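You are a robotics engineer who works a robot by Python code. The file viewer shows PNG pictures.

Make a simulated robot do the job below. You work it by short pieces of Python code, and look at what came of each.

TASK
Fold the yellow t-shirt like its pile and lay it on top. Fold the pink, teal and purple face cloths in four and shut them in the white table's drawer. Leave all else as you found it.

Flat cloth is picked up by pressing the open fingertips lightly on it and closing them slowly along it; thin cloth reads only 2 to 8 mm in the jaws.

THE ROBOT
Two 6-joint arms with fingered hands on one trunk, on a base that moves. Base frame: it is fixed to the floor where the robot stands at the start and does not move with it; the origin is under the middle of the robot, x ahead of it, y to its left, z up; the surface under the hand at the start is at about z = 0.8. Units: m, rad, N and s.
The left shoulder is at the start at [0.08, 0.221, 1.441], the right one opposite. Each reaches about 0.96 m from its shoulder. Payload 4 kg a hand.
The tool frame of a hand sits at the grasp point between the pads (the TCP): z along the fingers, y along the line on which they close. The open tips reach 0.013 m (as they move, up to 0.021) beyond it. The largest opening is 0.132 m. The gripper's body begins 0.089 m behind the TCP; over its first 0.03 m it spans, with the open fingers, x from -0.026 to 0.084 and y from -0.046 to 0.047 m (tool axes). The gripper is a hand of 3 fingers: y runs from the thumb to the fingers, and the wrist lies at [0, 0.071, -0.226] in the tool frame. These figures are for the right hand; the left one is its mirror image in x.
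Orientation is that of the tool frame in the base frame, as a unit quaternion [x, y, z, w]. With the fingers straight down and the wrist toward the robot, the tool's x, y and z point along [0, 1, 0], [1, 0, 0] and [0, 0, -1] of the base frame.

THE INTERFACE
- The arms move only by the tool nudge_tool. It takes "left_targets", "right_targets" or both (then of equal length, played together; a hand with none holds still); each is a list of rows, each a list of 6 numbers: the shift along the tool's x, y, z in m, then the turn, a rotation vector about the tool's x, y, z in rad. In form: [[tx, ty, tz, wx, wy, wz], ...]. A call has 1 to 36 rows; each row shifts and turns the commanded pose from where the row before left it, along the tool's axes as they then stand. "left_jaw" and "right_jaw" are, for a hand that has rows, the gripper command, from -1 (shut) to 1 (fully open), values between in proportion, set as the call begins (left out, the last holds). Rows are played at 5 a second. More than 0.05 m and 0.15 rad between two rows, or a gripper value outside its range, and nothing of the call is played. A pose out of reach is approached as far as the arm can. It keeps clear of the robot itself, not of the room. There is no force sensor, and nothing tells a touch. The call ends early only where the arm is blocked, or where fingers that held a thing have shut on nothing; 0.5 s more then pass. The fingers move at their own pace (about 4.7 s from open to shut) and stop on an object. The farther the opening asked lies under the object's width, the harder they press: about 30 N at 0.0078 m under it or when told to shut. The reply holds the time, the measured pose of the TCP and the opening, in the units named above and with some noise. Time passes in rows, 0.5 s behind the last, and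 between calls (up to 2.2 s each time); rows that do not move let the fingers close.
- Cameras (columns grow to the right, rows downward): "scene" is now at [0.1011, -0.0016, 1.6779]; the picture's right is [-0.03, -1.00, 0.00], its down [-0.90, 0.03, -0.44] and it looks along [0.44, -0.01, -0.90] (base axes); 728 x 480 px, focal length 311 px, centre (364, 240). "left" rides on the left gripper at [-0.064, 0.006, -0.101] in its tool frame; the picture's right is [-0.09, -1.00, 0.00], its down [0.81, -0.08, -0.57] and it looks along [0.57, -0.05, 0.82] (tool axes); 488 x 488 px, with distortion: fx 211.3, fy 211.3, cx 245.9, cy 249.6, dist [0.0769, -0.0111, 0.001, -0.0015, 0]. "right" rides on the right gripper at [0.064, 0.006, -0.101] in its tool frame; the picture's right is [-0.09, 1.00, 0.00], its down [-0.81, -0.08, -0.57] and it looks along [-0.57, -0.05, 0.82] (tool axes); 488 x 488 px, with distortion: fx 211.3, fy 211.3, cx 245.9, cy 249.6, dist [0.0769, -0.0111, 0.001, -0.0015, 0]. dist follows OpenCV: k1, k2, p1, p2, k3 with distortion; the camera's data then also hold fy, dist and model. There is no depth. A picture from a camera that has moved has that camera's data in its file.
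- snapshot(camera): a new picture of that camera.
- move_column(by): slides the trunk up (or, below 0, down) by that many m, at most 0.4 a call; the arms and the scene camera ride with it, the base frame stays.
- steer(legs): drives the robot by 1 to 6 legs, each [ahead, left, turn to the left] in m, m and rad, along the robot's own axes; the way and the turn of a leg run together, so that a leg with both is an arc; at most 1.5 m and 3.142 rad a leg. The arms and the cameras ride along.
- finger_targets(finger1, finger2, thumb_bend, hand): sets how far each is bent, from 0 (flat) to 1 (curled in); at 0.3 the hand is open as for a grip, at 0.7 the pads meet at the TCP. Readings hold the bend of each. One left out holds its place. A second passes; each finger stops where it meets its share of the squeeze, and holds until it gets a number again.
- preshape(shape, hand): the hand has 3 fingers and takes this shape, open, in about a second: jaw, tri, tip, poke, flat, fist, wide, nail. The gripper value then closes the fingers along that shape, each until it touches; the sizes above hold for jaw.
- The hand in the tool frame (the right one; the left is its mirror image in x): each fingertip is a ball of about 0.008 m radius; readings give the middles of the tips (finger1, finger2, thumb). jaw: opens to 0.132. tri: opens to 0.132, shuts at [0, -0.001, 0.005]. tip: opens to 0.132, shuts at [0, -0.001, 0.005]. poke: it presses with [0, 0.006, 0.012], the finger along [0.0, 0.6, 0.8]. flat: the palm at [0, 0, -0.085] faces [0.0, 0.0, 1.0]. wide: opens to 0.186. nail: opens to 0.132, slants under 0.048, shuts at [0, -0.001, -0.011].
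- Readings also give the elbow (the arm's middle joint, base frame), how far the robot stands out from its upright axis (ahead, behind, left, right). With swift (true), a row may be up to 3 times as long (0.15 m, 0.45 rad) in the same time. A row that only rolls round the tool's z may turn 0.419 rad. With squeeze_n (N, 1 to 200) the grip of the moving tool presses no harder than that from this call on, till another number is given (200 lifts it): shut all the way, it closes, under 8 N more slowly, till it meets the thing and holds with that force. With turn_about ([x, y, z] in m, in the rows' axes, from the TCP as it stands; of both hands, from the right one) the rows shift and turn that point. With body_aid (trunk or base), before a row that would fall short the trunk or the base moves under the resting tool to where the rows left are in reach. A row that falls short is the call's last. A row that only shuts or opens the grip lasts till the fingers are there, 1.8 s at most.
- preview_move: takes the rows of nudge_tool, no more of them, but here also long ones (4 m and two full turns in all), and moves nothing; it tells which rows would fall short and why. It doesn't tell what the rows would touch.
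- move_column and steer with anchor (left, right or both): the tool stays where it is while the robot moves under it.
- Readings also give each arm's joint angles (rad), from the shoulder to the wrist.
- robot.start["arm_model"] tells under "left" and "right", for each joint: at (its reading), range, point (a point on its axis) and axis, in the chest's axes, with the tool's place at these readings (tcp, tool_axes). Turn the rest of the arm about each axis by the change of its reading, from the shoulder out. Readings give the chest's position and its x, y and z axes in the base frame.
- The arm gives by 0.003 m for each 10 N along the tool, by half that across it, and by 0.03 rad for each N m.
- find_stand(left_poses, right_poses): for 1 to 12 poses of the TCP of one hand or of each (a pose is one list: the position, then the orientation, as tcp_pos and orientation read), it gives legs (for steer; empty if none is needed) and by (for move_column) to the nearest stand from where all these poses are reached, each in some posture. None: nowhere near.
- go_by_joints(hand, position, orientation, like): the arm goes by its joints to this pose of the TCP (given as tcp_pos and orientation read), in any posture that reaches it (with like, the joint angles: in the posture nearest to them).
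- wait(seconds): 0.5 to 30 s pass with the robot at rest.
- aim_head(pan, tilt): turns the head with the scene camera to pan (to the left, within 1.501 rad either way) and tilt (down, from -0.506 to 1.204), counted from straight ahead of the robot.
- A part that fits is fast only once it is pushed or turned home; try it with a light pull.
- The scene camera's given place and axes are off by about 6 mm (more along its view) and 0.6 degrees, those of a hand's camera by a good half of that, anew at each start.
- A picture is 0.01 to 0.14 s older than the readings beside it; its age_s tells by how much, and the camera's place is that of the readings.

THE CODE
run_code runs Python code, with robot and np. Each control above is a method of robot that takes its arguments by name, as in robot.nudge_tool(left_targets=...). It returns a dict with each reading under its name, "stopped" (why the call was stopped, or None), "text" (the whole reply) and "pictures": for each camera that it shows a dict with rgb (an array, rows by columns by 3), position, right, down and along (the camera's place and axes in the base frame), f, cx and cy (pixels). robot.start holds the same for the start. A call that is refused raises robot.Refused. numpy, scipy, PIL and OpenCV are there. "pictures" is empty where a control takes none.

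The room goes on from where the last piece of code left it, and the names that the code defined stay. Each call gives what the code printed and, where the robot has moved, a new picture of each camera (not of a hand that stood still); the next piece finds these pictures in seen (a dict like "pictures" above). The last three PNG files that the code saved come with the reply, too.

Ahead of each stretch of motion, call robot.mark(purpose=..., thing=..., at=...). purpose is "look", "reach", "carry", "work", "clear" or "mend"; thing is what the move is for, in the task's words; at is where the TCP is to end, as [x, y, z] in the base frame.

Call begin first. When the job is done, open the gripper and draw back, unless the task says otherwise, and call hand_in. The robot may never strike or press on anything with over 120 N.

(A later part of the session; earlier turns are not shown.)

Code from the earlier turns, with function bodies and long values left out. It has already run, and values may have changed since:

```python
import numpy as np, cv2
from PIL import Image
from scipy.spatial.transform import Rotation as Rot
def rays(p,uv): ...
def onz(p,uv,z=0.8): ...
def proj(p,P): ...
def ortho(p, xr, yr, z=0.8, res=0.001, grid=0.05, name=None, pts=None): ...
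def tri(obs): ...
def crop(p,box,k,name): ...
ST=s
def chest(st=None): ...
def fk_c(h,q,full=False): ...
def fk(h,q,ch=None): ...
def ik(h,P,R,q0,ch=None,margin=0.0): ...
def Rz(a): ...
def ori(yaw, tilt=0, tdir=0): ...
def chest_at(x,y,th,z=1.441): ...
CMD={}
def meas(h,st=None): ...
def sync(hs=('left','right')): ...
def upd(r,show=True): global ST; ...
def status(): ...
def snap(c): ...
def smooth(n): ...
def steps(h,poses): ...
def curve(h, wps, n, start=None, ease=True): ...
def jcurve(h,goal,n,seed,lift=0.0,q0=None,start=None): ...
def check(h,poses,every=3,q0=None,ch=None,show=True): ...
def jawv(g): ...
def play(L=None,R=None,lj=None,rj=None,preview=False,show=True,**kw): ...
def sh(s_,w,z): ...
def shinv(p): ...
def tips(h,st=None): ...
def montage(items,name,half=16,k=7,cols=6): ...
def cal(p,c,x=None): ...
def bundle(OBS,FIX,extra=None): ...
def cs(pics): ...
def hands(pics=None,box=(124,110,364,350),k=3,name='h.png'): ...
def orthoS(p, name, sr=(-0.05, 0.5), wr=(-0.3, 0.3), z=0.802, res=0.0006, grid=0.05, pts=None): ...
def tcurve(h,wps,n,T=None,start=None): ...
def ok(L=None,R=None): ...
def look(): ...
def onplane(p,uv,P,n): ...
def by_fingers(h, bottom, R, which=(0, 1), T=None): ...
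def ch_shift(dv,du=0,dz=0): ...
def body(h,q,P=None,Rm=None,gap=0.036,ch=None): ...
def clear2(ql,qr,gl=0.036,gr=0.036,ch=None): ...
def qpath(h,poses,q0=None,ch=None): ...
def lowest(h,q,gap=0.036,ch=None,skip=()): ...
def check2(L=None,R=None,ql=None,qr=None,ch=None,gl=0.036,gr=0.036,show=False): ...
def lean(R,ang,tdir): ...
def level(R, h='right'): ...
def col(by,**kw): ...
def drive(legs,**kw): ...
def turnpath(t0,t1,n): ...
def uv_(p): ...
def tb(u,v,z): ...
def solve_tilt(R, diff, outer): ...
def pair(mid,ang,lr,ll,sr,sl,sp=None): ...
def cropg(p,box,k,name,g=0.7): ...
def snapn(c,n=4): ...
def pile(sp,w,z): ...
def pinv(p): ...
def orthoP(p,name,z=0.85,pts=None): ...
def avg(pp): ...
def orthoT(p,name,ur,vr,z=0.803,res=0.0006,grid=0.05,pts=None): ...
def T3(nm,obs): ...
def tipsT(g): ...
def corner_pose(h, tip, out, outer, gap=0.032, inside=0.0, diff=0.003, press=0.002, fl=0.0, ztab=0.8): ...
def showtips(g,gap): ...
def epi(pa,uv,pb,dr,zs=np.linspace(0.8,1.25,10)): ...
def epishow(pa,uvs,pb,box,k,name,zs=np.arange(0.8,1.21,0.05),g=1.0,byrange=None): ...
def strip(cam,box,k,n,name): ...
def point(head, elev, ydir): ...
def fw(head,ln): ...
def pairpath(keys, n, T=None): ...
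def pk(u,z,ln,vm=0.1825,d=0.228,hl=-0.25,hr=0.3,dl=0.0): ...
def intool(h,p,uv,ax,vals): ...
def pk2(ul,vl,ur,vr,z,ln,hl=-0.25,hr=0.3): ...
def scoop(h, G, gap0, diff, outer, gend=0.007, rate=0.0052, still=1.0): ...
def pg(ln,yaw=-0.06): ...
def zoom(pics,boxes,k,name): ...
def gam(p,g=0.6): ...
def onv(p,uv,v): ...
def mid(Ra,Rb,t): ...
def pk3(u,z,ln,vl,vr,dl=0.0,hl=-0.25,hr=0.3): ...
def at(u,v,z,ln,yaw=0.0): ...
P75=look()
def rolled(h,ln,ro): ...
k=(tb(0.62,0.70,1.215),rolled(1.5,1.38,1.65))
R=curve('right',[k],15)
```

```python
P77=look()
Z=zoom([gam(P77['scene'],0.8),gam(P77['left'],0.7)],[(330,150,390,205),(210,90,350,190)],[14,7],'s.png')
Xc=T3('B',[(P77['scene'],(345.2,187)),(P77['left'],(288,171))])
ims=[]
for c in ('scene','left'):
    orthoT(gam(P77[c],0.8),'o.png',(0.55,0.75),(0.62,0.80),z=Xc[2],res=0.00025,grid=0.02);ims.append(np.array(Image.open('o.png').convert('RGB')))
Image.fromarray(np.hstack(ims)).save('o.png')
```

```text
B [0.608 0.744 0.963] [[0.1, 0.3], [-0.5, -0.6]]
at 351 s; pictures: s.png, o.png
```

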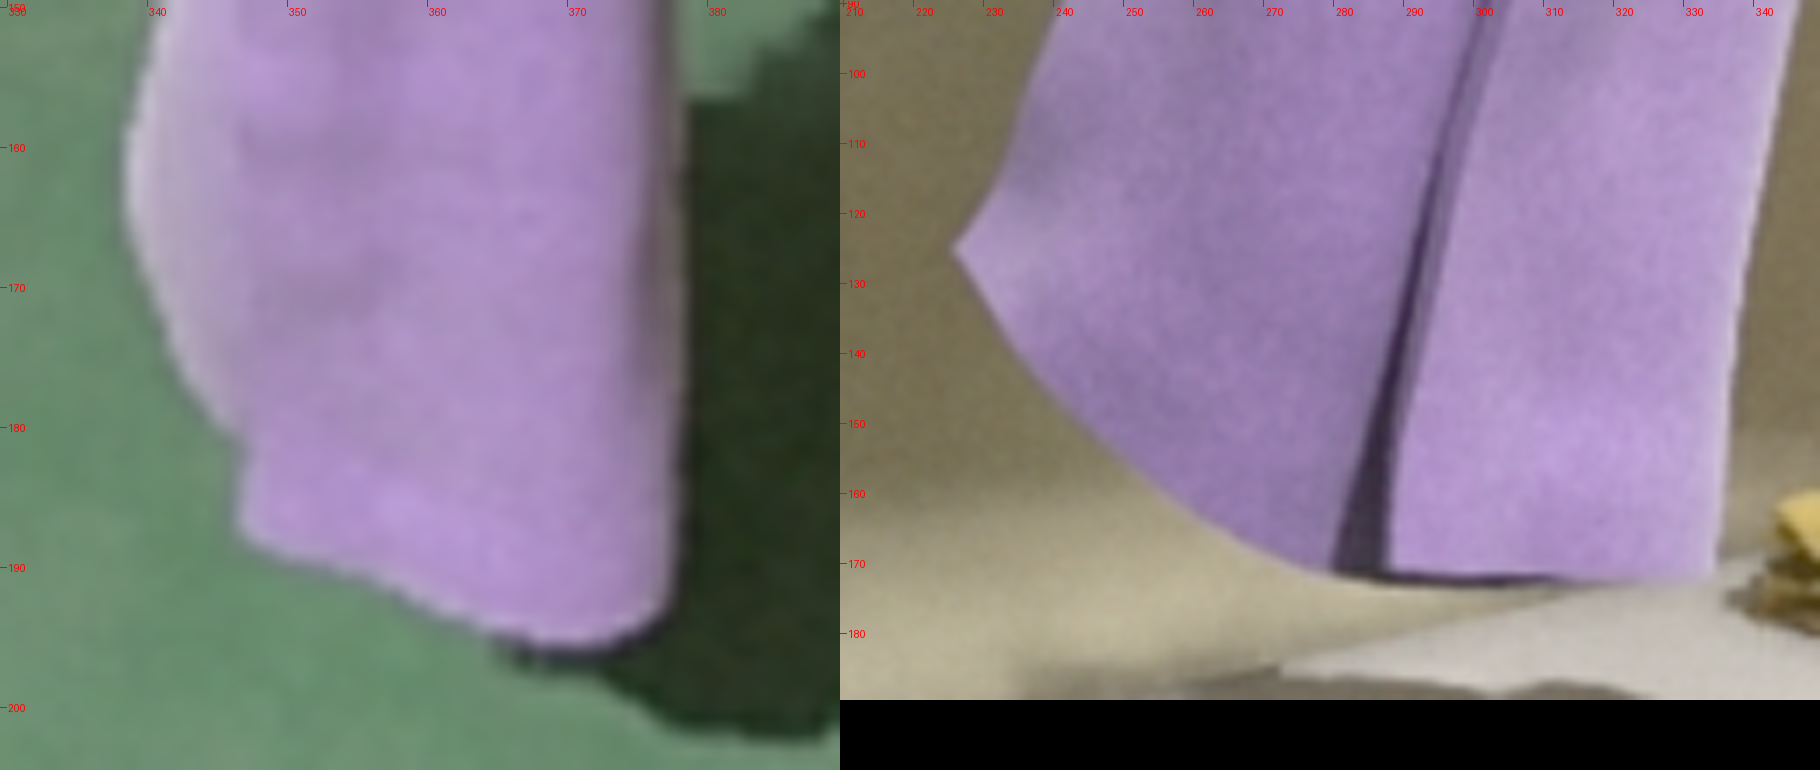

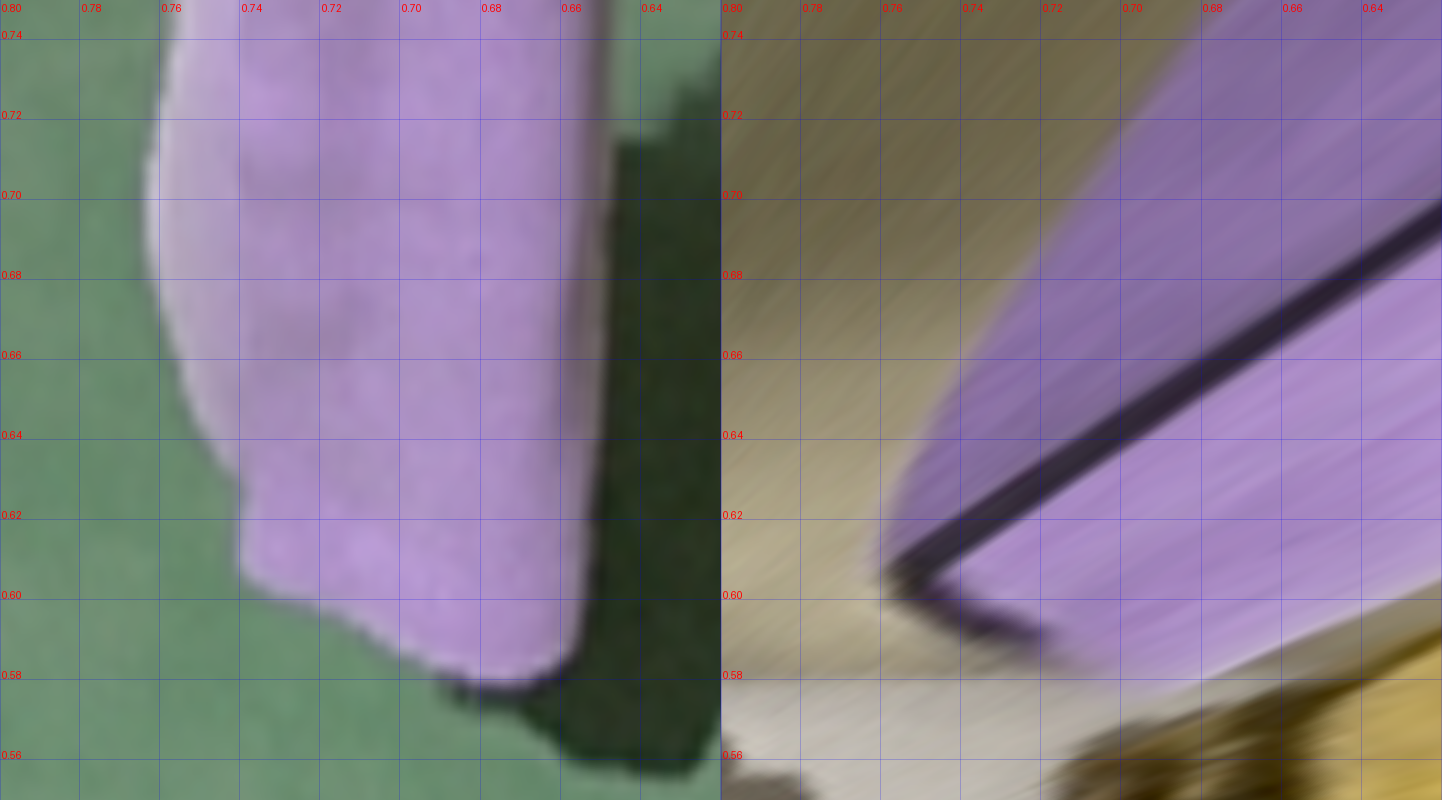

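```python
rimL=np.array([(953,250),(1010,330),(1080,420),(1160,490),(1250,545),(1335,573),(1450,586),(1560,582)],float)
rimS=np.array([(128,130),(125,200),(150,290),(185,375),(240,440)],float)
def dense(a,n=200):
    s=np.r_[0,np.cumsum(np.linalg.norm(np.diff(a,axis=0),axis=1))];t=np.linspace(0,s[-1],n);return np.c_[np.interp(t,s,a[:,0]),np.interp(t,s,a[:,1])]
for X,Y in rimL[:6]:
    best=[]
    for x,y in dense(rimS):
        P_,e=tri([Z(X,Y),Z(x,y)]);best.append((round(float(np.abs(e).sum()),1),uv_(P_).tolist(),round(x),round(y)))
    print((X,Y),min(best))
for X,Y in rimL[4:]:
    pa,uv=Z(X,Y);print((X,Y),[uv_(onz(pa,[uv],z)[0]).tolist() for z in (0.965,0.96,0.955,0.95)])
print(uv_(P77['left']['position']))
```

```text
(np.float64(953.0), np.float64(250.0)) (10.5, [0.689, 0.765, 0.995], 128, 130)
(np.float64(1010.0), np.float64(330.0)) (0.0, [0.684, 0.761, 0.988], 127, 151)
(np.float64(1080.0), np.float64(420.0)) (0.0, [0.667, 0.759, 0.976], 140, 255)
(np.float64(1160.0), np.float64(490.0)) (0.0, [0.651, 0.754, 0.967], 172, 343)
(np.float64(1250.0), np.float64(545.0)) (0.0, [0.637, 0.744, 0.961], 222, 419)
(np.float64(1335.0), np.float64(573.0)) (7.4, [0.626, 0.738, 0.961], 240, 440)
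(np.float64(1250.0), np.float64(545.0)) [[0.623, 0.763, 0.965], [0.639, 0.741, 0.96], [0.656, 0.719, 0.955], [0.672, 0.697, 0.95]]
(np.float64(1335.0), np.float64(573.0)) [[0.604, 0.765, 0.965], [0.618, 0.744, 0.96], [0.633, 0.722, 0.955], [0.647, 0.701, 0.95]]
(np.float64(1450.0), np.float64(586.0)) [[0.59, 0.754, 0.965], [0.603, 0.731, 0.96], [0.616, 0.708, 0.955], [0.629, 0.685, 0.95]]
(np.float64(1560.0), np.float64(582.0)) [[0.583, 0.731, 0.965], [0.596, 0.706, 0.96], [0.608, 0.681, 0.955], [0.621, 0.656, 0.95]]
[0.467 0.969 1.012]
at 351 s; pictures: none, as the robot has not moved
```

```python
sync(('left',))
def fpose(F,hd,gap,el=-0.05):
    Rm=point(hd,el,[1,0.3,0]);T=np.array(tipsT(gap));return (tb(*F)-Rm@T[:2].mean(0),Rm)
for hd in (-1.0,-1.1,-1.2,-1.3):
    for el in (-0.05,0.1):
        o=[ik('left',*fpose(F,hd,0.024,el),[0.1,0.4,0,1.1,1.5,-1.9,0]) for F in ((0.624,0.772,0.983),(0.611,0.722,0.983))]
        print(hd,el,[(np.round(q,2).tolist(),round(float(e),4)) for q,e in o])
```

```text
-1.0 -0.05 [([0.13, 0.26, 0.0, 1.16, 1.48, -1.82, -0.15], 0.0), ([0.02, 0.21, 0.0, 1.23, 1.5, -1.71, -0.12], 0.0)]
-1.0 0.1 [([0.13, 0.3, 0.0, 0.99, 1.59, -1.85, -0.31], 0.0), ([0.02, 0.25, 0.0, 1.07, 1.62, -1.74, -0.29], 0.0)]
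-1.1 -0.05 [([0.14, 0.34, 0.0, 1.05, 1.45, -1.92, -0.19], 0.0), ([0.04, 0.28, 0.0, 1.13, 1.48, -1.83, -0.15], 0.0)]
-1.1 0.1 [([0.14, 0.39, 0.0, 0.86, 1.54, -1.95, -0.36], 0.0), ([0.04, 0.32, 0.0, 0.96, 1.58, -1.85, -0.33], 0.0)]
-1.2 -0.05 [([0.14, 0.42, 0.0, 0.92, 1.41, -2.01, -0.25], 0.0026), ([0.05, 0.36, 0.0, 1.02, 1.45, -1.93, -0.2], 0.0)]
-1.2 0.1 [([0.13, 0.47, 0.0, 0.73, 1.48, -2.01, -0.43], 0.0086), ([0.04, 0.41, 0.0, 0.82, 1.52, -1.95, -0.39], 0.0)]
-1.3 -0.05 [([0.12, 0.47, 0.0, 0.82, 1.38, -2.01, -0.31], 0.0277), ([0.04, 0.44, 0.0, 0.89, 1.41, -2.01, -0.26], 0.0039)]
-1.3 0.1 [([0.13, 0.82, 0.0, 0.03, 1.24, -2.01, -0.84], 0.0133), ([0.04, 0.5, 0.0, 0.68, 1.46, -2.01, -0.47], 0.009)]
at 351 s; pictures: none, as the robot has not moved
```

```python
pre=fpose((0.619,0.765,0.983),-1.15,0.024)
L=curve('left',[(pre[0]+tb(-0.01,0.04,-0.003),mid(CMD['left'][1],pre[1],0.8)),pre],10);check2(L,None,gl=0.024,gr=0.012)
if ok(L):
    robot.mark(purpose='reach',thing='purple face cloth',at=pre[0].tolist())
    r=play(L,None,lj=0.024)
    P78=look();print([uv_(t) for t in tips('left')])
    Z=zoom([gam(P78['scene'],0.8),gam(P78['left'],0.7)],[(310,145,390,215),(150,100,360,310)],[11,5],'h.png')
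```

```text
left err 0.0mm@4 dq 0.04 margin 0.03(j5) low (0.887, 'wrist') umax 0.636 vmin 0.741 top 1.07 end [0.13, 0.36, 0.0, 1.02, 1.44, -1.96, -0.2]
clearance (0.193, 'cam', 'tip') @ 9
every row is in reach
left fingertips at the last pose, as now bent (base frame): [[0.557, 0.814, 0.994], [0.556, 0.816, 0.97], [0.514, 0.793, 0.982]]
left p [0.5334 0.8086 0.9821] dp(mm) [-0.1  0.2 -1. ] drot [-0.003  0.006  0.005] gap 0.0238 q [0.13, 0.34, 0.0, 1.05, 1.45, -1.96, -0.18]
right p [0.5597 0.748  1.2155] dp(mm) [-0.1 -1.   0.5] drot [0.006 0.006 0.004] gap 0.0104 q [0.02, 0.3, 0.0, 1.88, 1.01, -1.04, -2.52]
t 354.2 base [-0.0567, 0.707, 0.085] chest z 1.4363
[array([0.619, 0.765, 0.993]), array([0.619, 0.766, 0.97 ]), array([0.581, 0.749, 0.981])]
at 354 s; pictures: scene, left, h.png
```

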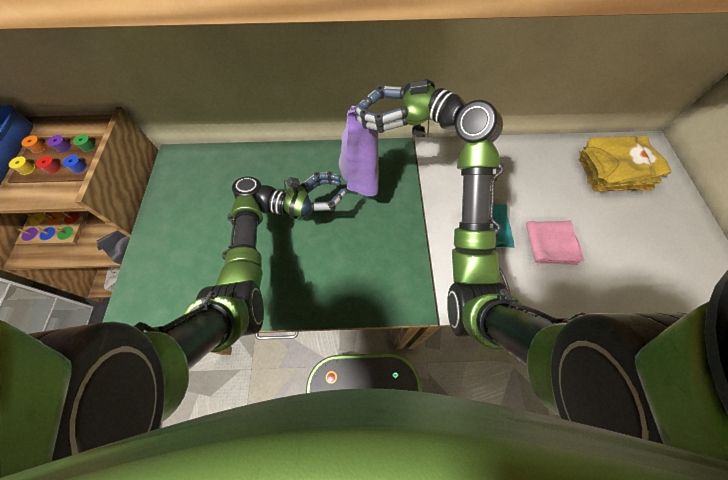

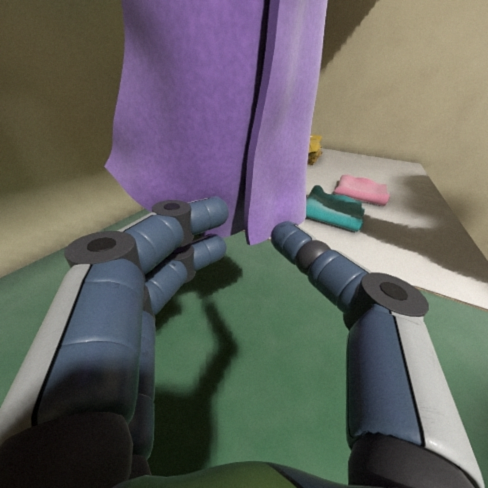

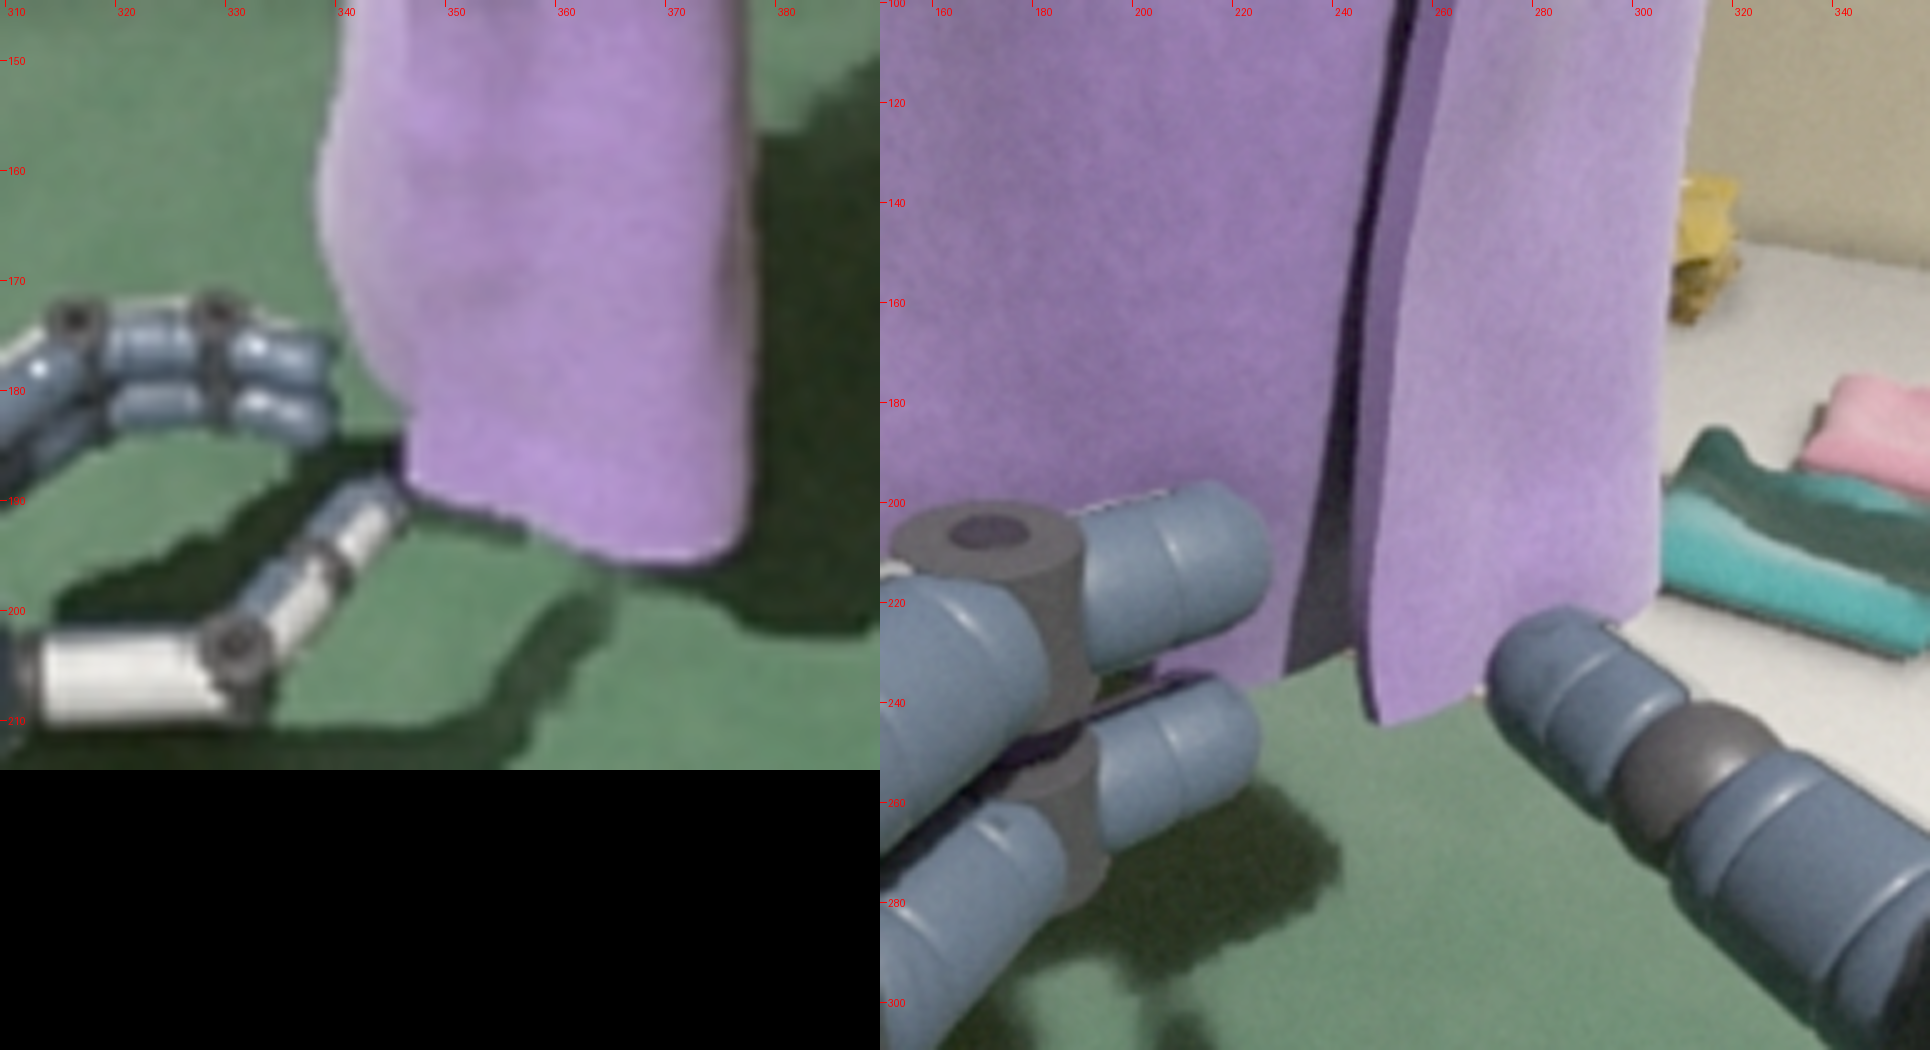

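```python
Xc=T3('B',[Z(405,487),Z(1380,724)])
Xc2=T3('B(l,l)',[(P77['left'],(288,171)),Z(1380,724)])
edge=dense(np.array([(1372,720),(1366,560),(1378,380),(1395,240),(1425,50)],float))
for Y in (470,440,410,370,300):
    best=[]
    for x,y in edge:
        P_,e=tri([Z(405,Y),Z(x,y)]);best.append((round(float(np.abs(e).sum()),1),uv_(P_).tolist()))
    print(Y,min(best))
```

```text
B [0.607 0.741 0.961] [[0.0, -0.4], [0.9, 1.1]]
B(l,l) [0.607 0.743 0.963] [[0.7, -0.2], [-1.1, 0.4]]
470 (0.0, [0.609, 0.741, 0.964])
440 (0.1, [0.61, 0.74, 0.974])
410 (0.0, [0.612, 0.74, 0.984])
370 (0.2, [0.613, 0.739, 0.999])
300 (0.0, [0.613, 0.738, 1.026])
at 354 s; pictures: none, as the robot has not moved
```

```python
keys=[fpose((0.6235,0.748,0.983),-1.18,0.024),fpose((0.623,0.733,0.983),-1.2,0.024),fpose((0.617,0.716,0.983),-1.24,0.024)]
L=curve('left',keys,8);check2(L,None,gl=0.024,gr=0.012)
r=play(L,None)
P79=look();print([uv_(t) for t in tips('left')])
Z=zoom([gam(P79['scene'],0.8),gam(P79['left'],0.7)],[(310,145,390,215),(150,100,360,310)],[11,5],'h.png')
```

```text
left err 0.0mm@7 dq 0.04 margin 0.05(j5) low (0.937, 'wrist') umax 0.648 vmin 0.695 top 1.07 end [0.04, 0.41, 0.0, 0.94, 1.43, -1.95, -0.23]
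clearance (0.163, 'cam', 'tip') @ 7
left p [0.5356 0.7617 0.9826] dp(mm) [ 0.4  0.5 -0.6] drot [-0.002  0.006  0.003] gap 0.0238 q [0.04, 0.39, 0.0, 0.96, 1.44, -1.96, -0.21]
right p [0.5596 0.7479 1.2155] dp(mm) [-0.2 -1.1  0.5] drot [0.006 0.006 0.004] gap 0.0104 q [0.02, 0.3, 0.0, 1.88, 1.01, -1.04, -2.52]
t 356.1 base [-0.0567, 0.707, 0.085] chest z 1.4363
[array([0.618, 0.717, 0.994]), array([0.617, 0.717, 0.97 ]), array([0.578, 0.704, 0.982])]
at 356 s; pictures: scene, left, h.png
```

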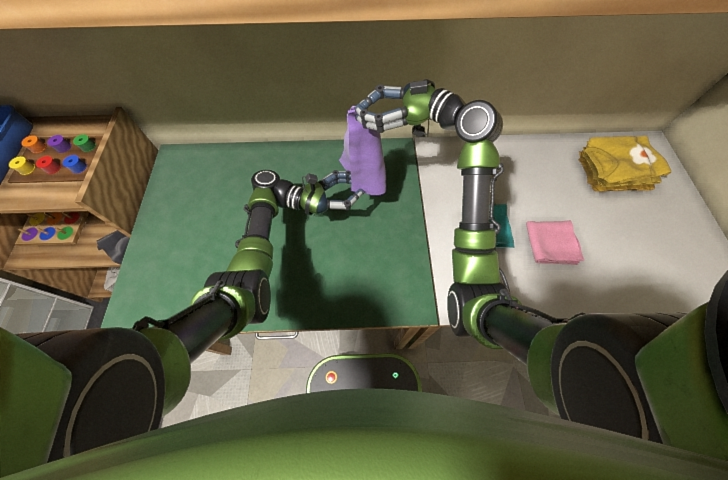

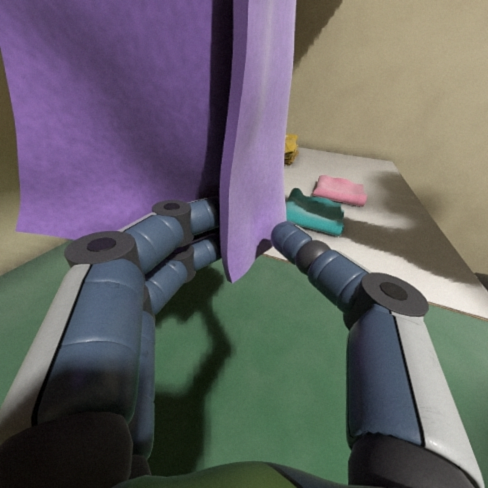

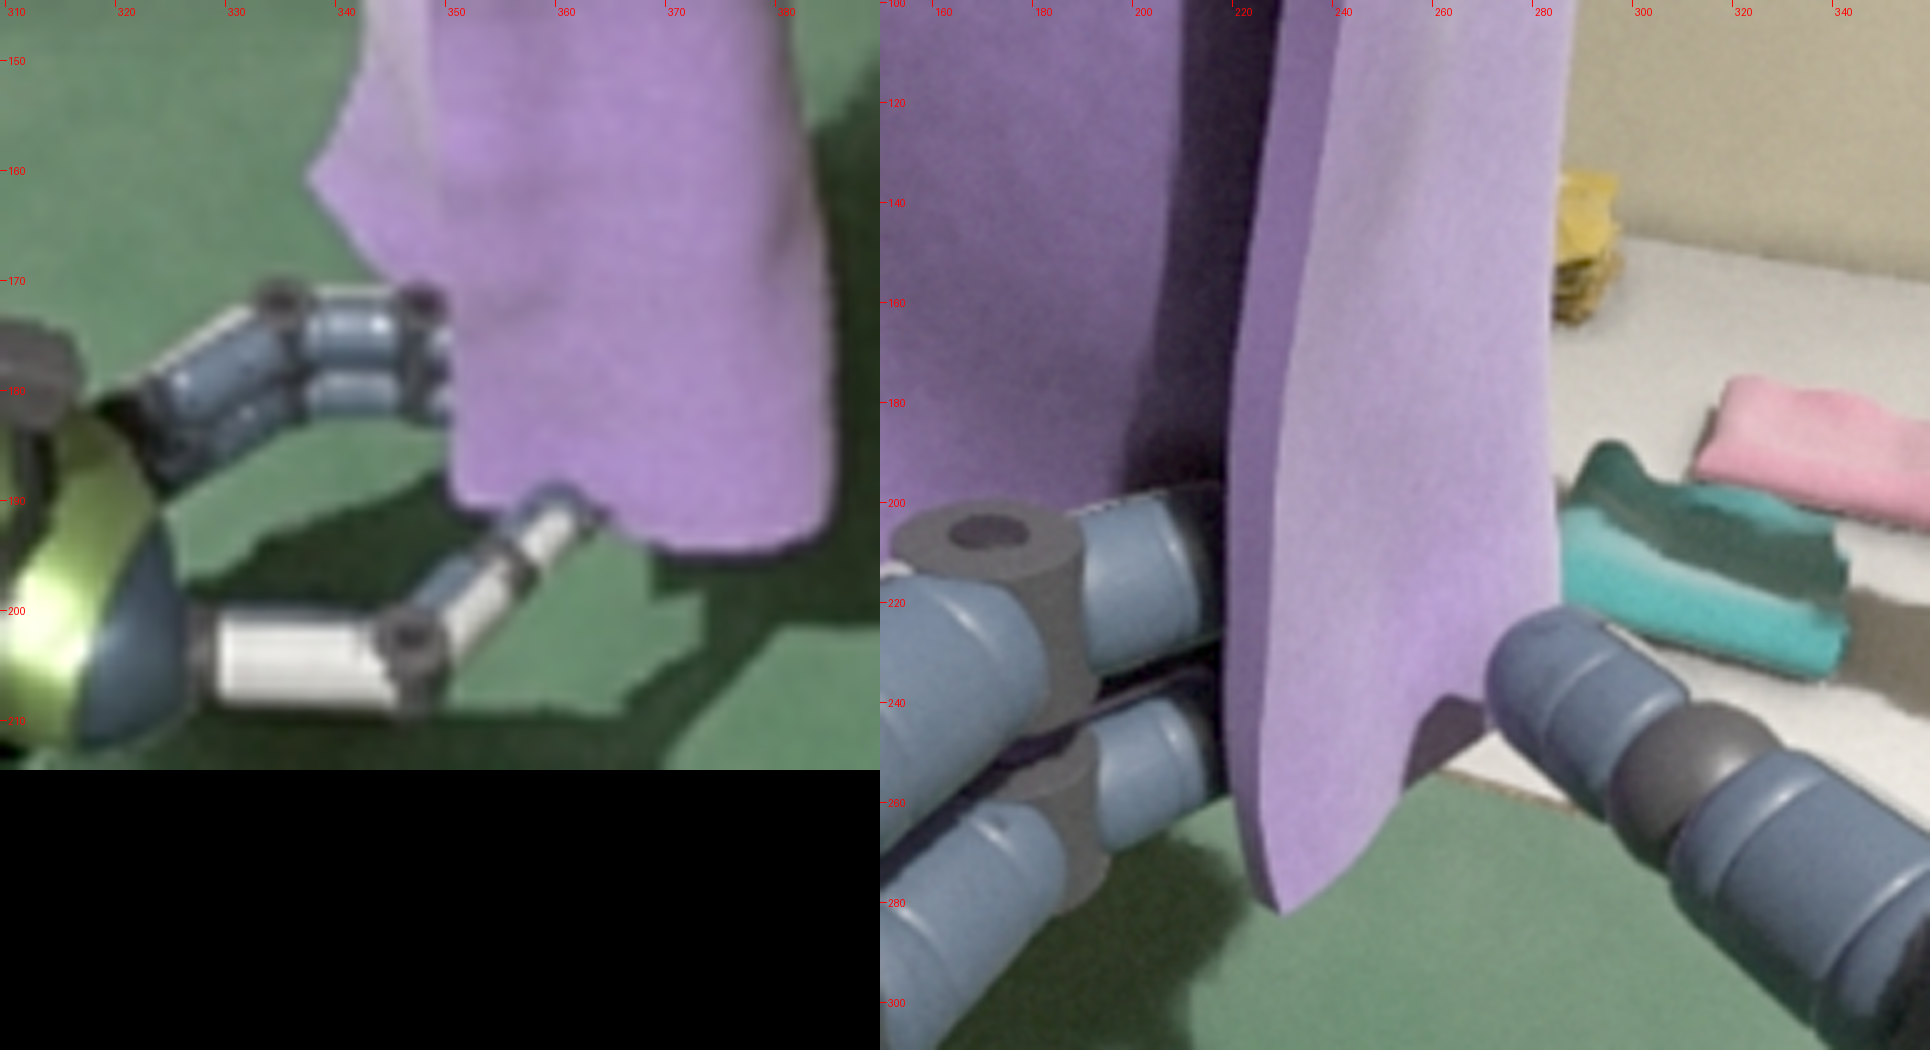

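```python
p,Rm=CMD['left']
L=[(p+Rm[:,1]*d+tb(-0.3,-1,0)*a,Rm) for d,a in ((0.001,0.004),(0.004,0.007),(0.007,0.008),(0.009,0.008),(0.009,0.008),(0.009,0.008))]
r=play(L,None,lj=0)
P80=look();print(ST['left_fingertips'],[uv_(t) for t in tips('left')],[uv_(t) for t in tips('right')])
Z=zoom([gam(P80['scene'],0.8),gam(P80['left'],0.7)],[(310,145,390,215),(150,100,360,310)],[11,5],'h.png')
```

```text
left p [0.5417 0.7568 0.9829] dp(mm) [-0.   0.1 -0.3] drot [-0.002  0.006  0.003] gap 0.0 q [0.03, 0.41, 0.0, 0.94, 1.44, -1.94, -0.22]
right p [0.5597 0.748  1.2154] dp(mm) [-0.1 -1.   0.4] drot [0.006 0.006 0.004] gap 0.0104 q [0.02, 0.3, 0.0, 1.88, 1.01, -1.04, -2.52]
t 358.9 base [-0.0567, 0.707, 0.085] chest z 1.4363
[[-0.0126, 0.0041, 0.007], [0.0119, 0.0056, 0.0057], [0.0001, -0.0092, 0.0055]] [array([0.609, 0.703, 0.995]), array([0.609, 0.706, 0.971]), array([0.596, 0.701, 0.983])] [array([0.612, 0.702, 1.202]), array([0.613, 0.702, 1.226]), array([0.625, 0.699, 1.216])]
at 359 s; pictures: scene, left, h.png
```

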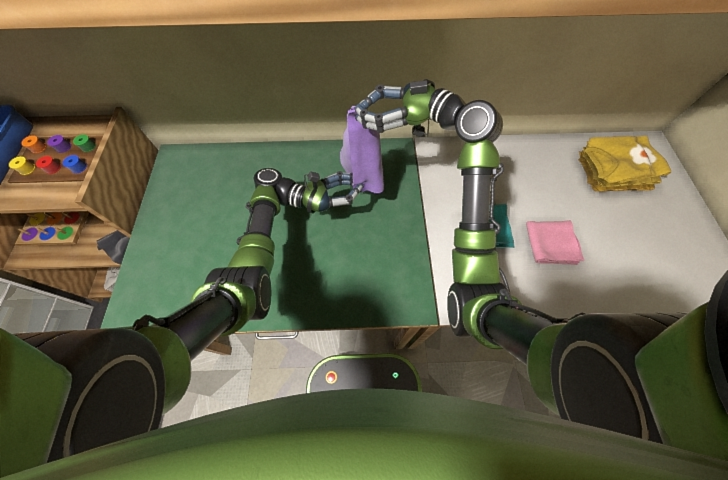

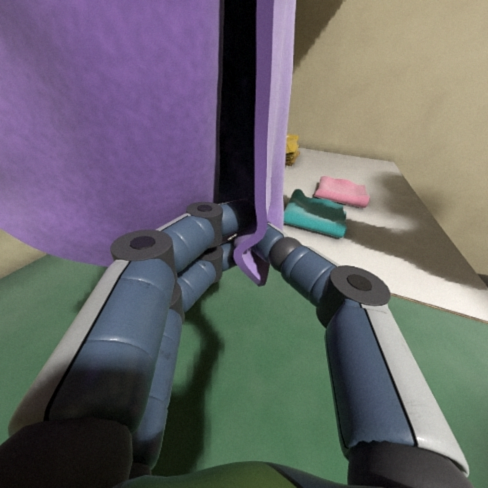

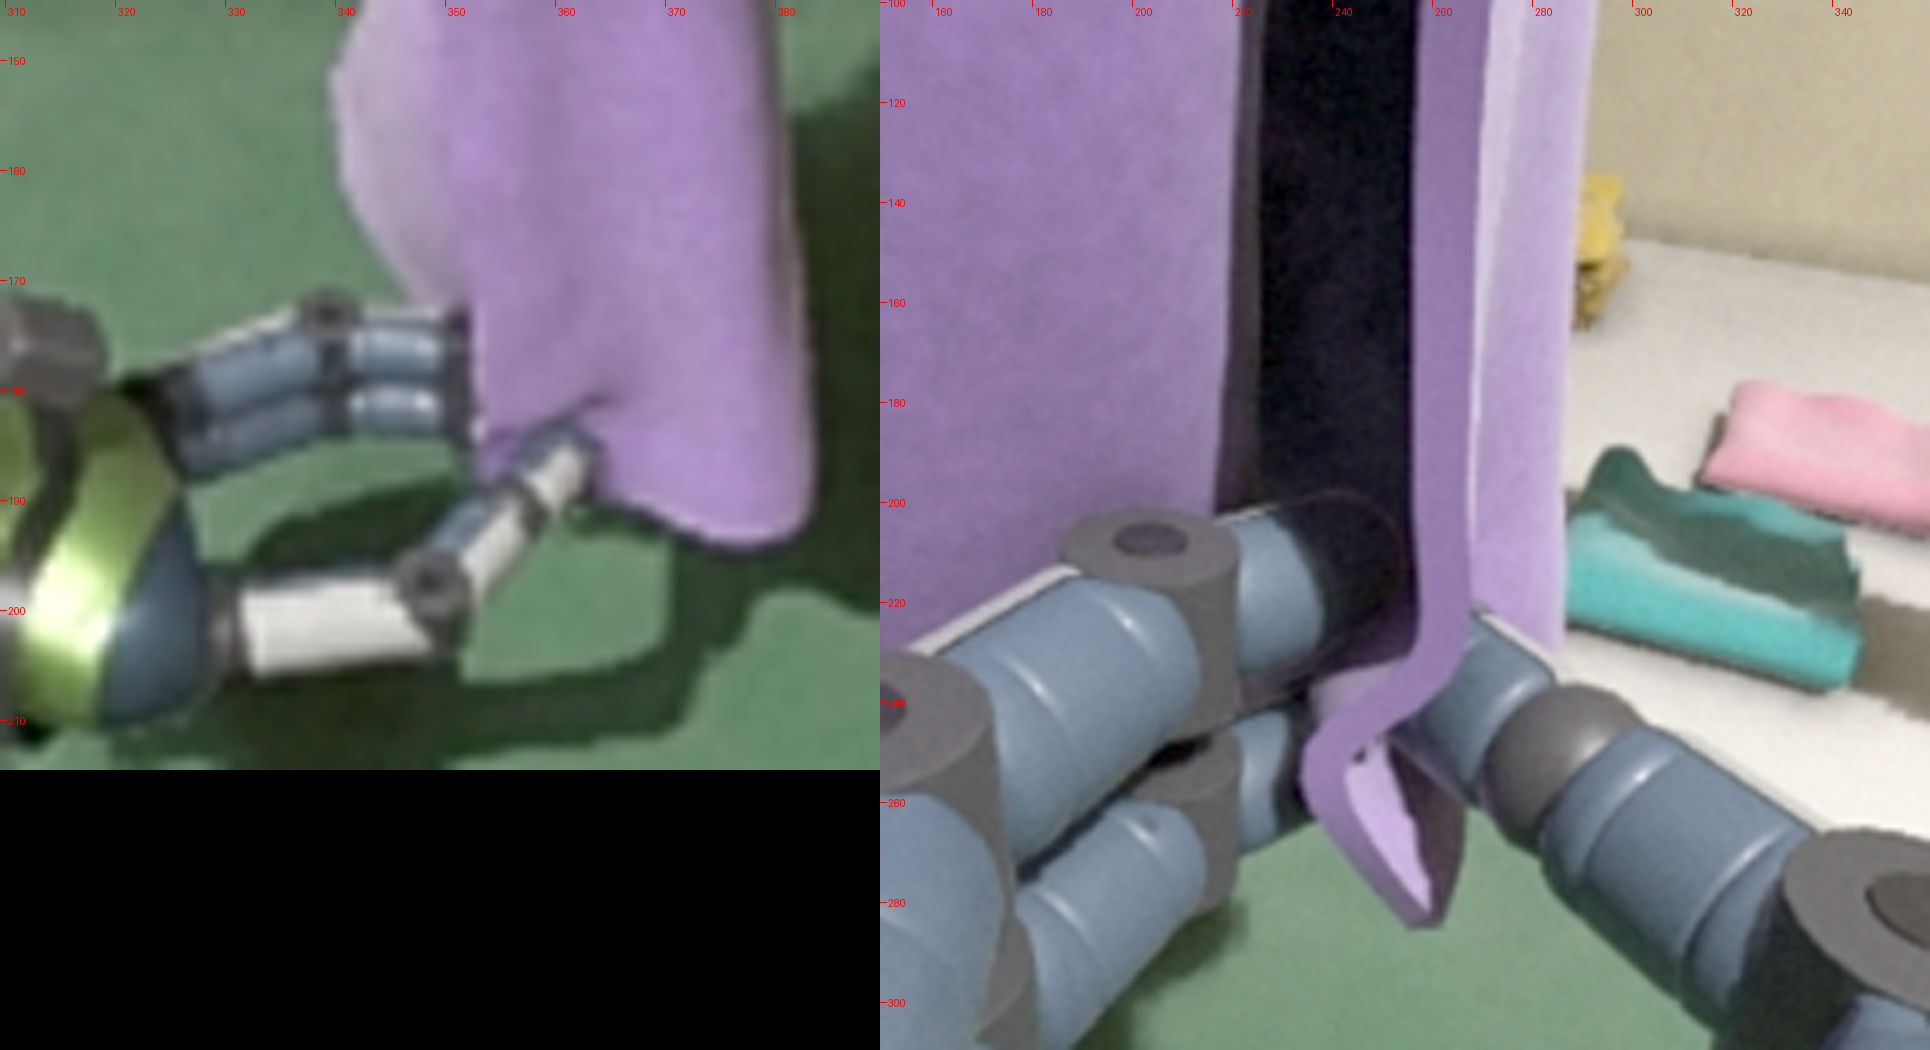

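```python
sync()
kE=pk3(0.535,1.12,1.27,0.775,0.55)
kM=((tb(0.575,0.75,1.04),mid(CMD['left'][1],kE[0][1],0.5)),(tb(0.58,0.60,1.205),mid(CMD['right'][1],kE[1][1],0.5)))
L,R=pairpath([kM,kE],22);check2(L,R,gl=0,gr=0.01)
print([round(float(np.linalg.norm(a[0]-b[0])),3) for a,b in zip(L[::3],R[::3])])
if ok(L,R):
    robot.mark(purpose='work',thing='purple face cloth',at=kE[0][0].tolist())
    r=play(L,R)
    P81=look()
    cropg(P81['scene'],(250,110,500,270),5,'s.png',0.9)
    hands(P81,(0,0,488,488),2,'h.png')
```

```text
left err 0.0mm@18 dq 0.12 margin 0.07(j5) low (0.939, 'wrist') umax 0.652 vmin 0.695 top 1.19 end [-0.39, -0.09, 0.0, 2.37, -0.08, -1.71, 0.11]
right err 0.0mm@13 dq 0.13 margin 0.14(j3) low (1.0, 'fore') umax 0.669 vmin 0.394 top 1.31 end [-0.01, -0.14, 0.0, 2.42, 0.16, -1.73, -0.22]
clearance (0.115, 'cam', 'cam') @ 21
[0.233, 0.231, 0.227, 0.224, 0.223, 0.224, 0.225, 0.225]
every row is in reach
left fingertips at the last pose, as now bent (base frame): [[0.473, 0.804, 1.123], [0.477, 0.827, 1.121], [0.47, 0.816, 1.112]]
right fingertips at the last pose, as now bent (base frame): [[0.489, 0.607, 1.126], [0.494, 0.583, 1.126], [0.485, 0.592, 1.114]]
left p [0.4689 0.8159 1.1195] dp(mm) [-0.  -0.8 -0.5] drot [-0.001 -0.002 -0.001] gap 0.0 q [-0.4, -0.1, 0.0, 2.38, -0.08, -1.71, 0.11]
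right p [0.4876 0.5928 1.12  ] dp(mm) [0.  0.3 0. ] drot [-0.004  0.    -0.001] gap 0.0086 q [-0.01, -0.15, 0.0, 2.44, 0.15, -1.73, -0.22]
t 364.8 base [-0.0567, 0.707, 0.085] chest z 1.4363
at 365 s; pictures: scene, right, left, s.png, h.png
```

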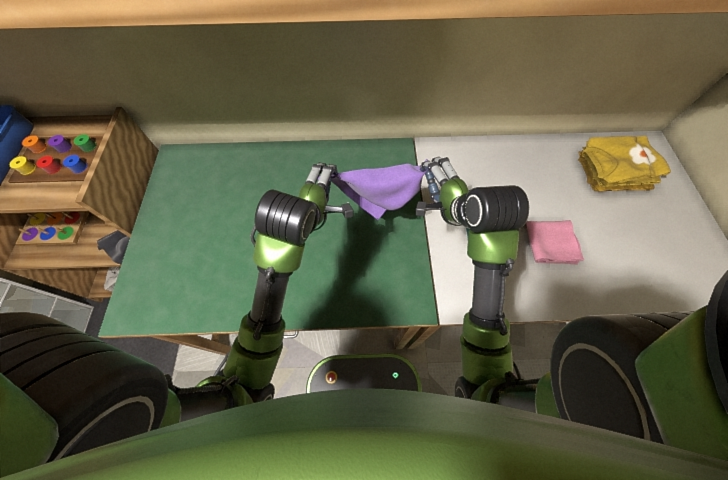

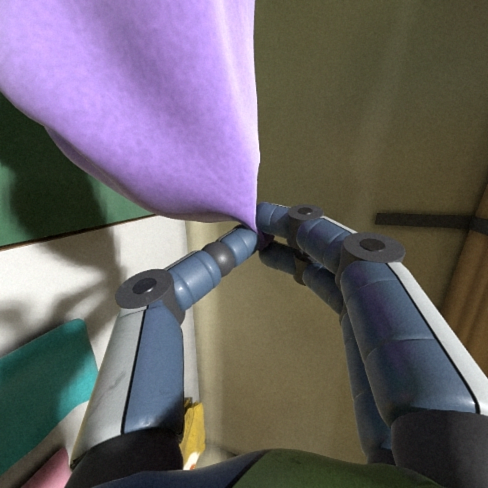

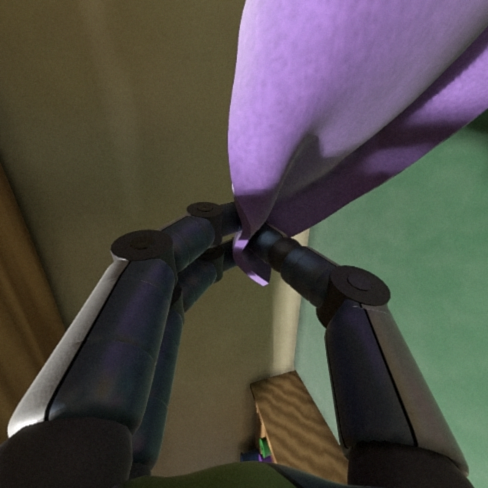

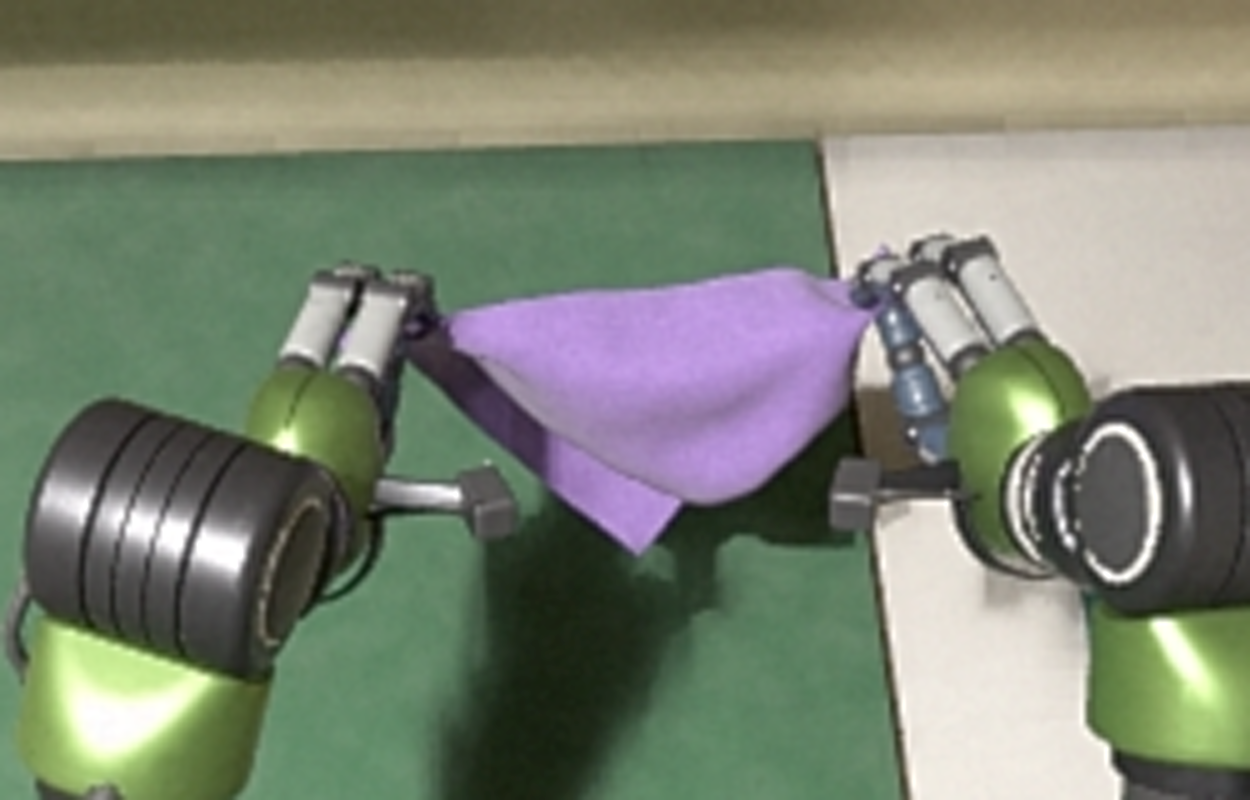

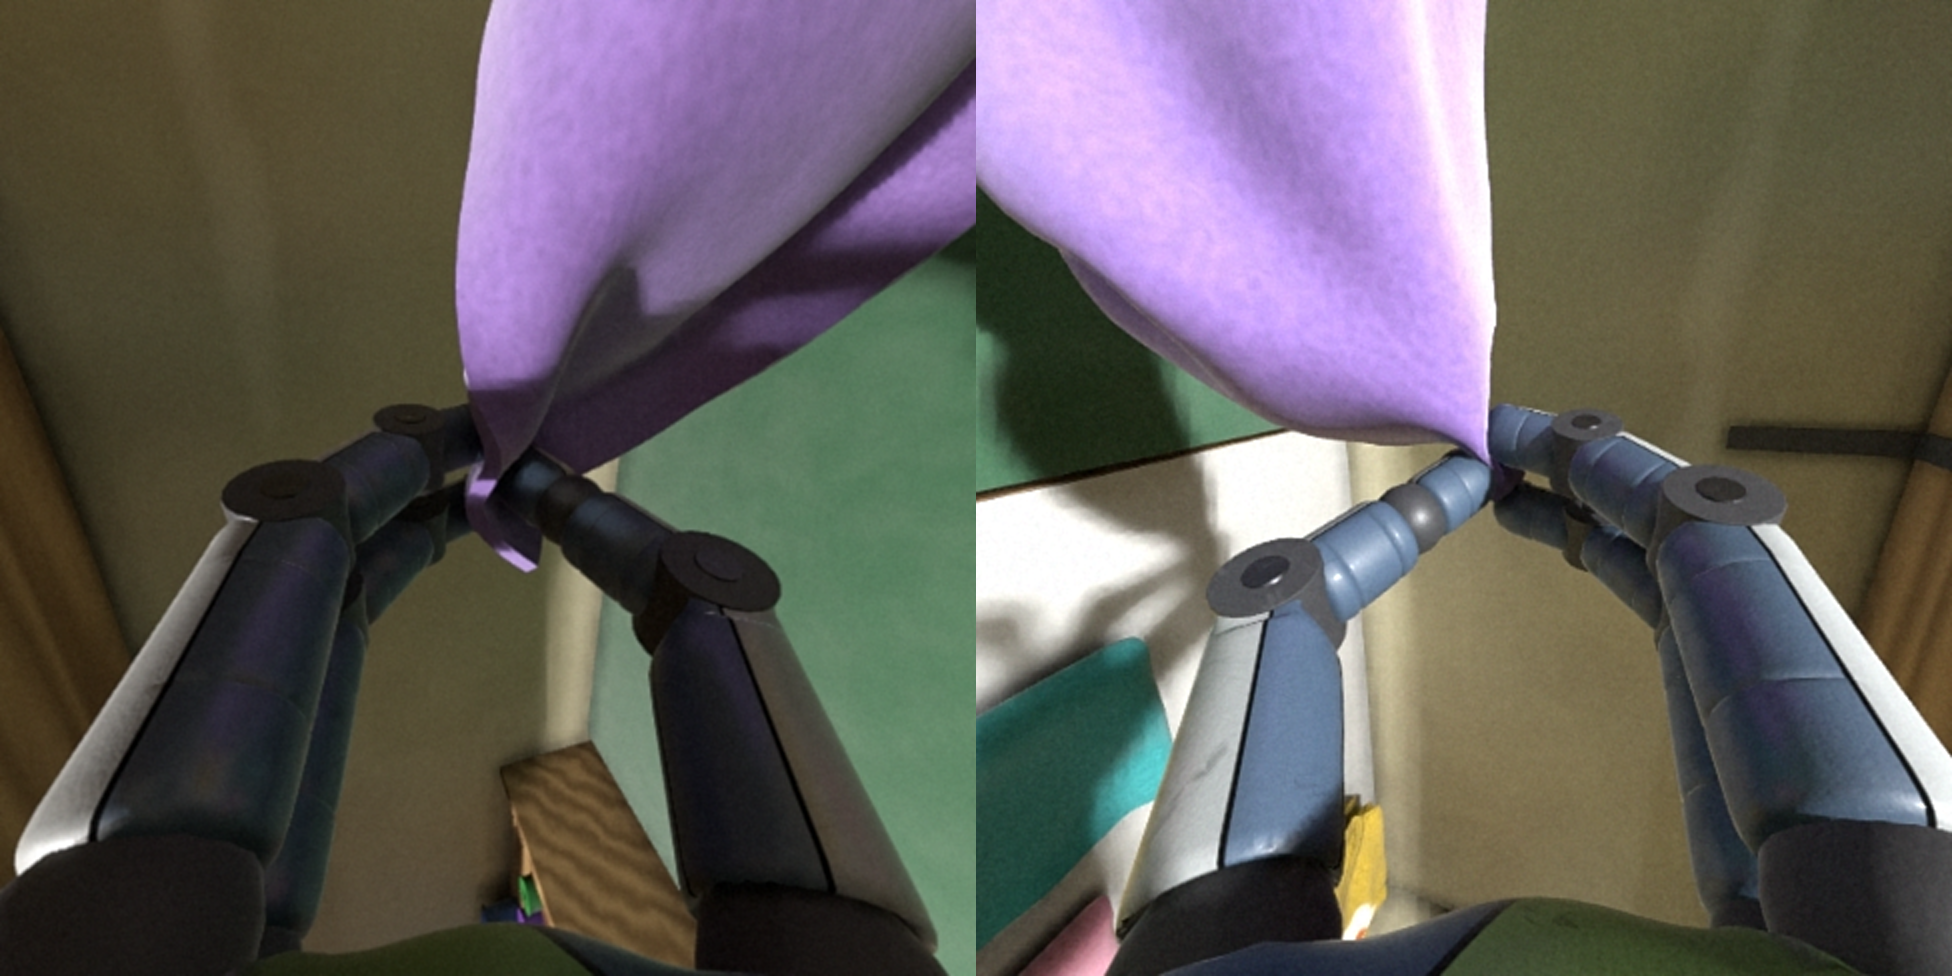

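```python
sync()
HL=(tb(0.615,0.76,1.2),fw(-0.17,1.35))
WR=(tb(0.51,0.54,0.985),point(0.75,-0.08,[1,-0.5,0]))
qW,e=ik('right',*WR,[0.45,-0.1,0,1.7,-1.5,-1.9,0]);print(np.round(qW,2),e)
k1=pk3(0.565,1.17,1.3,0.775,0.555)
L1,R1=pairpath([k1],5)
q1,_=ik('right',*k1[1],ST['right_joint angles'])
kb=(k1[1][0]+tb(-0.03,-0.03,-0.003),k1[1][1]);qb,_=ik('right',*kb,q1)
R2=[k1[1]]*2+curve('right',[kb],4,start=k1[1])+jcurve('right',WR,17,qW,q0=qb,start=kb)
L2=[k1[0]]*3+curve('left',[HL],12,start=k1[0])
check2(L1+L2,R1+R2,gl=0,gr=0.03)
print([uv_(p).tolist() for p,_ in R2[::3]])
if ok(L1+L2,R1+R2):
    robot.mark(purpose='mend',thing='purple face cloth',at=WR[0].tolist())
    r=play(L1,R1,show=False)
    r=play(L2,R2,rj=0.028)
    P82=look()
    Z=zoom([P82['scene']],[(270,90,480,260)],[6],'s.png')
    hands(P82,(0,0,488,488),2,'h.png')
```

```text
[ 0.46 -0.07  0.    1.59  1.47 -1.9  -0.05] 3.2449266934467153e-07
left err 0.0mm@3 dq 0.04 margin 0.18(j5) low (1.0, 'fore') umax 0.632 vmin 0.694 top 1.26 end [-0.39, 0.21, 0.0, 2.25, -0.14, -1.81, 0.14]
right err 0.0mm@27 dq 0.09 margin 0.07(j3) low (0.947, 'wrist') umax 0.587 vmin 0.277 top 1.22 end [0.46, -0.07, 0.0, 1.59, 1.47, -1.9, -0.05]
clearance (0.11, 'cam', 'cam') @ 4
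[[0.565, 0.555, 1.17], [0.55, 0.54, 1.168], [0.536, 0.526, 1.163], [0.54, 0.539, 1.11], [0.536, 0.552, 1.055], [0.526, 0.558, 1.018], [0.517, 0.554, 0.996], [0.51, 0.541, 0.986]]
every row is in reach
left fingertips at the last pose, as now bent (base frame): [[0.554, 0.797, 1.204], [0.557, 0.82, 1.203], [0.552, 0.809, 1.194]]
right fingertips at the last pose, as now bent (base frame): [[0.471, 0.581, 0.997], [0.47, 0.576, 0.973], [0.459, 0.586, 0.984]]
left p [0.5491 0.8085 1.2003] dp(mm) [-0.8  0.1  0.3] drot [-0.001 -0.003 -0.   ] gap 0.0 q [-0.39, 0.2, 0.0, 2.27, -0.14, -1.82, 0.14]
right p [0.4639 0.5802 0.9844] dp(mm) [ 0.4 -0.2 -0.6] drot [ 0.002 -0.004 -0.   ] gap 0.0281 q [0.46, -0.08, 0.0, 1.6, 1.47, -1.91, -0.06]
t 373.9 base [-0.0567, 0.707, 0.085] chest z 1.4363
at 374 s; pictures: scene, right, left, s.png, h.png
```

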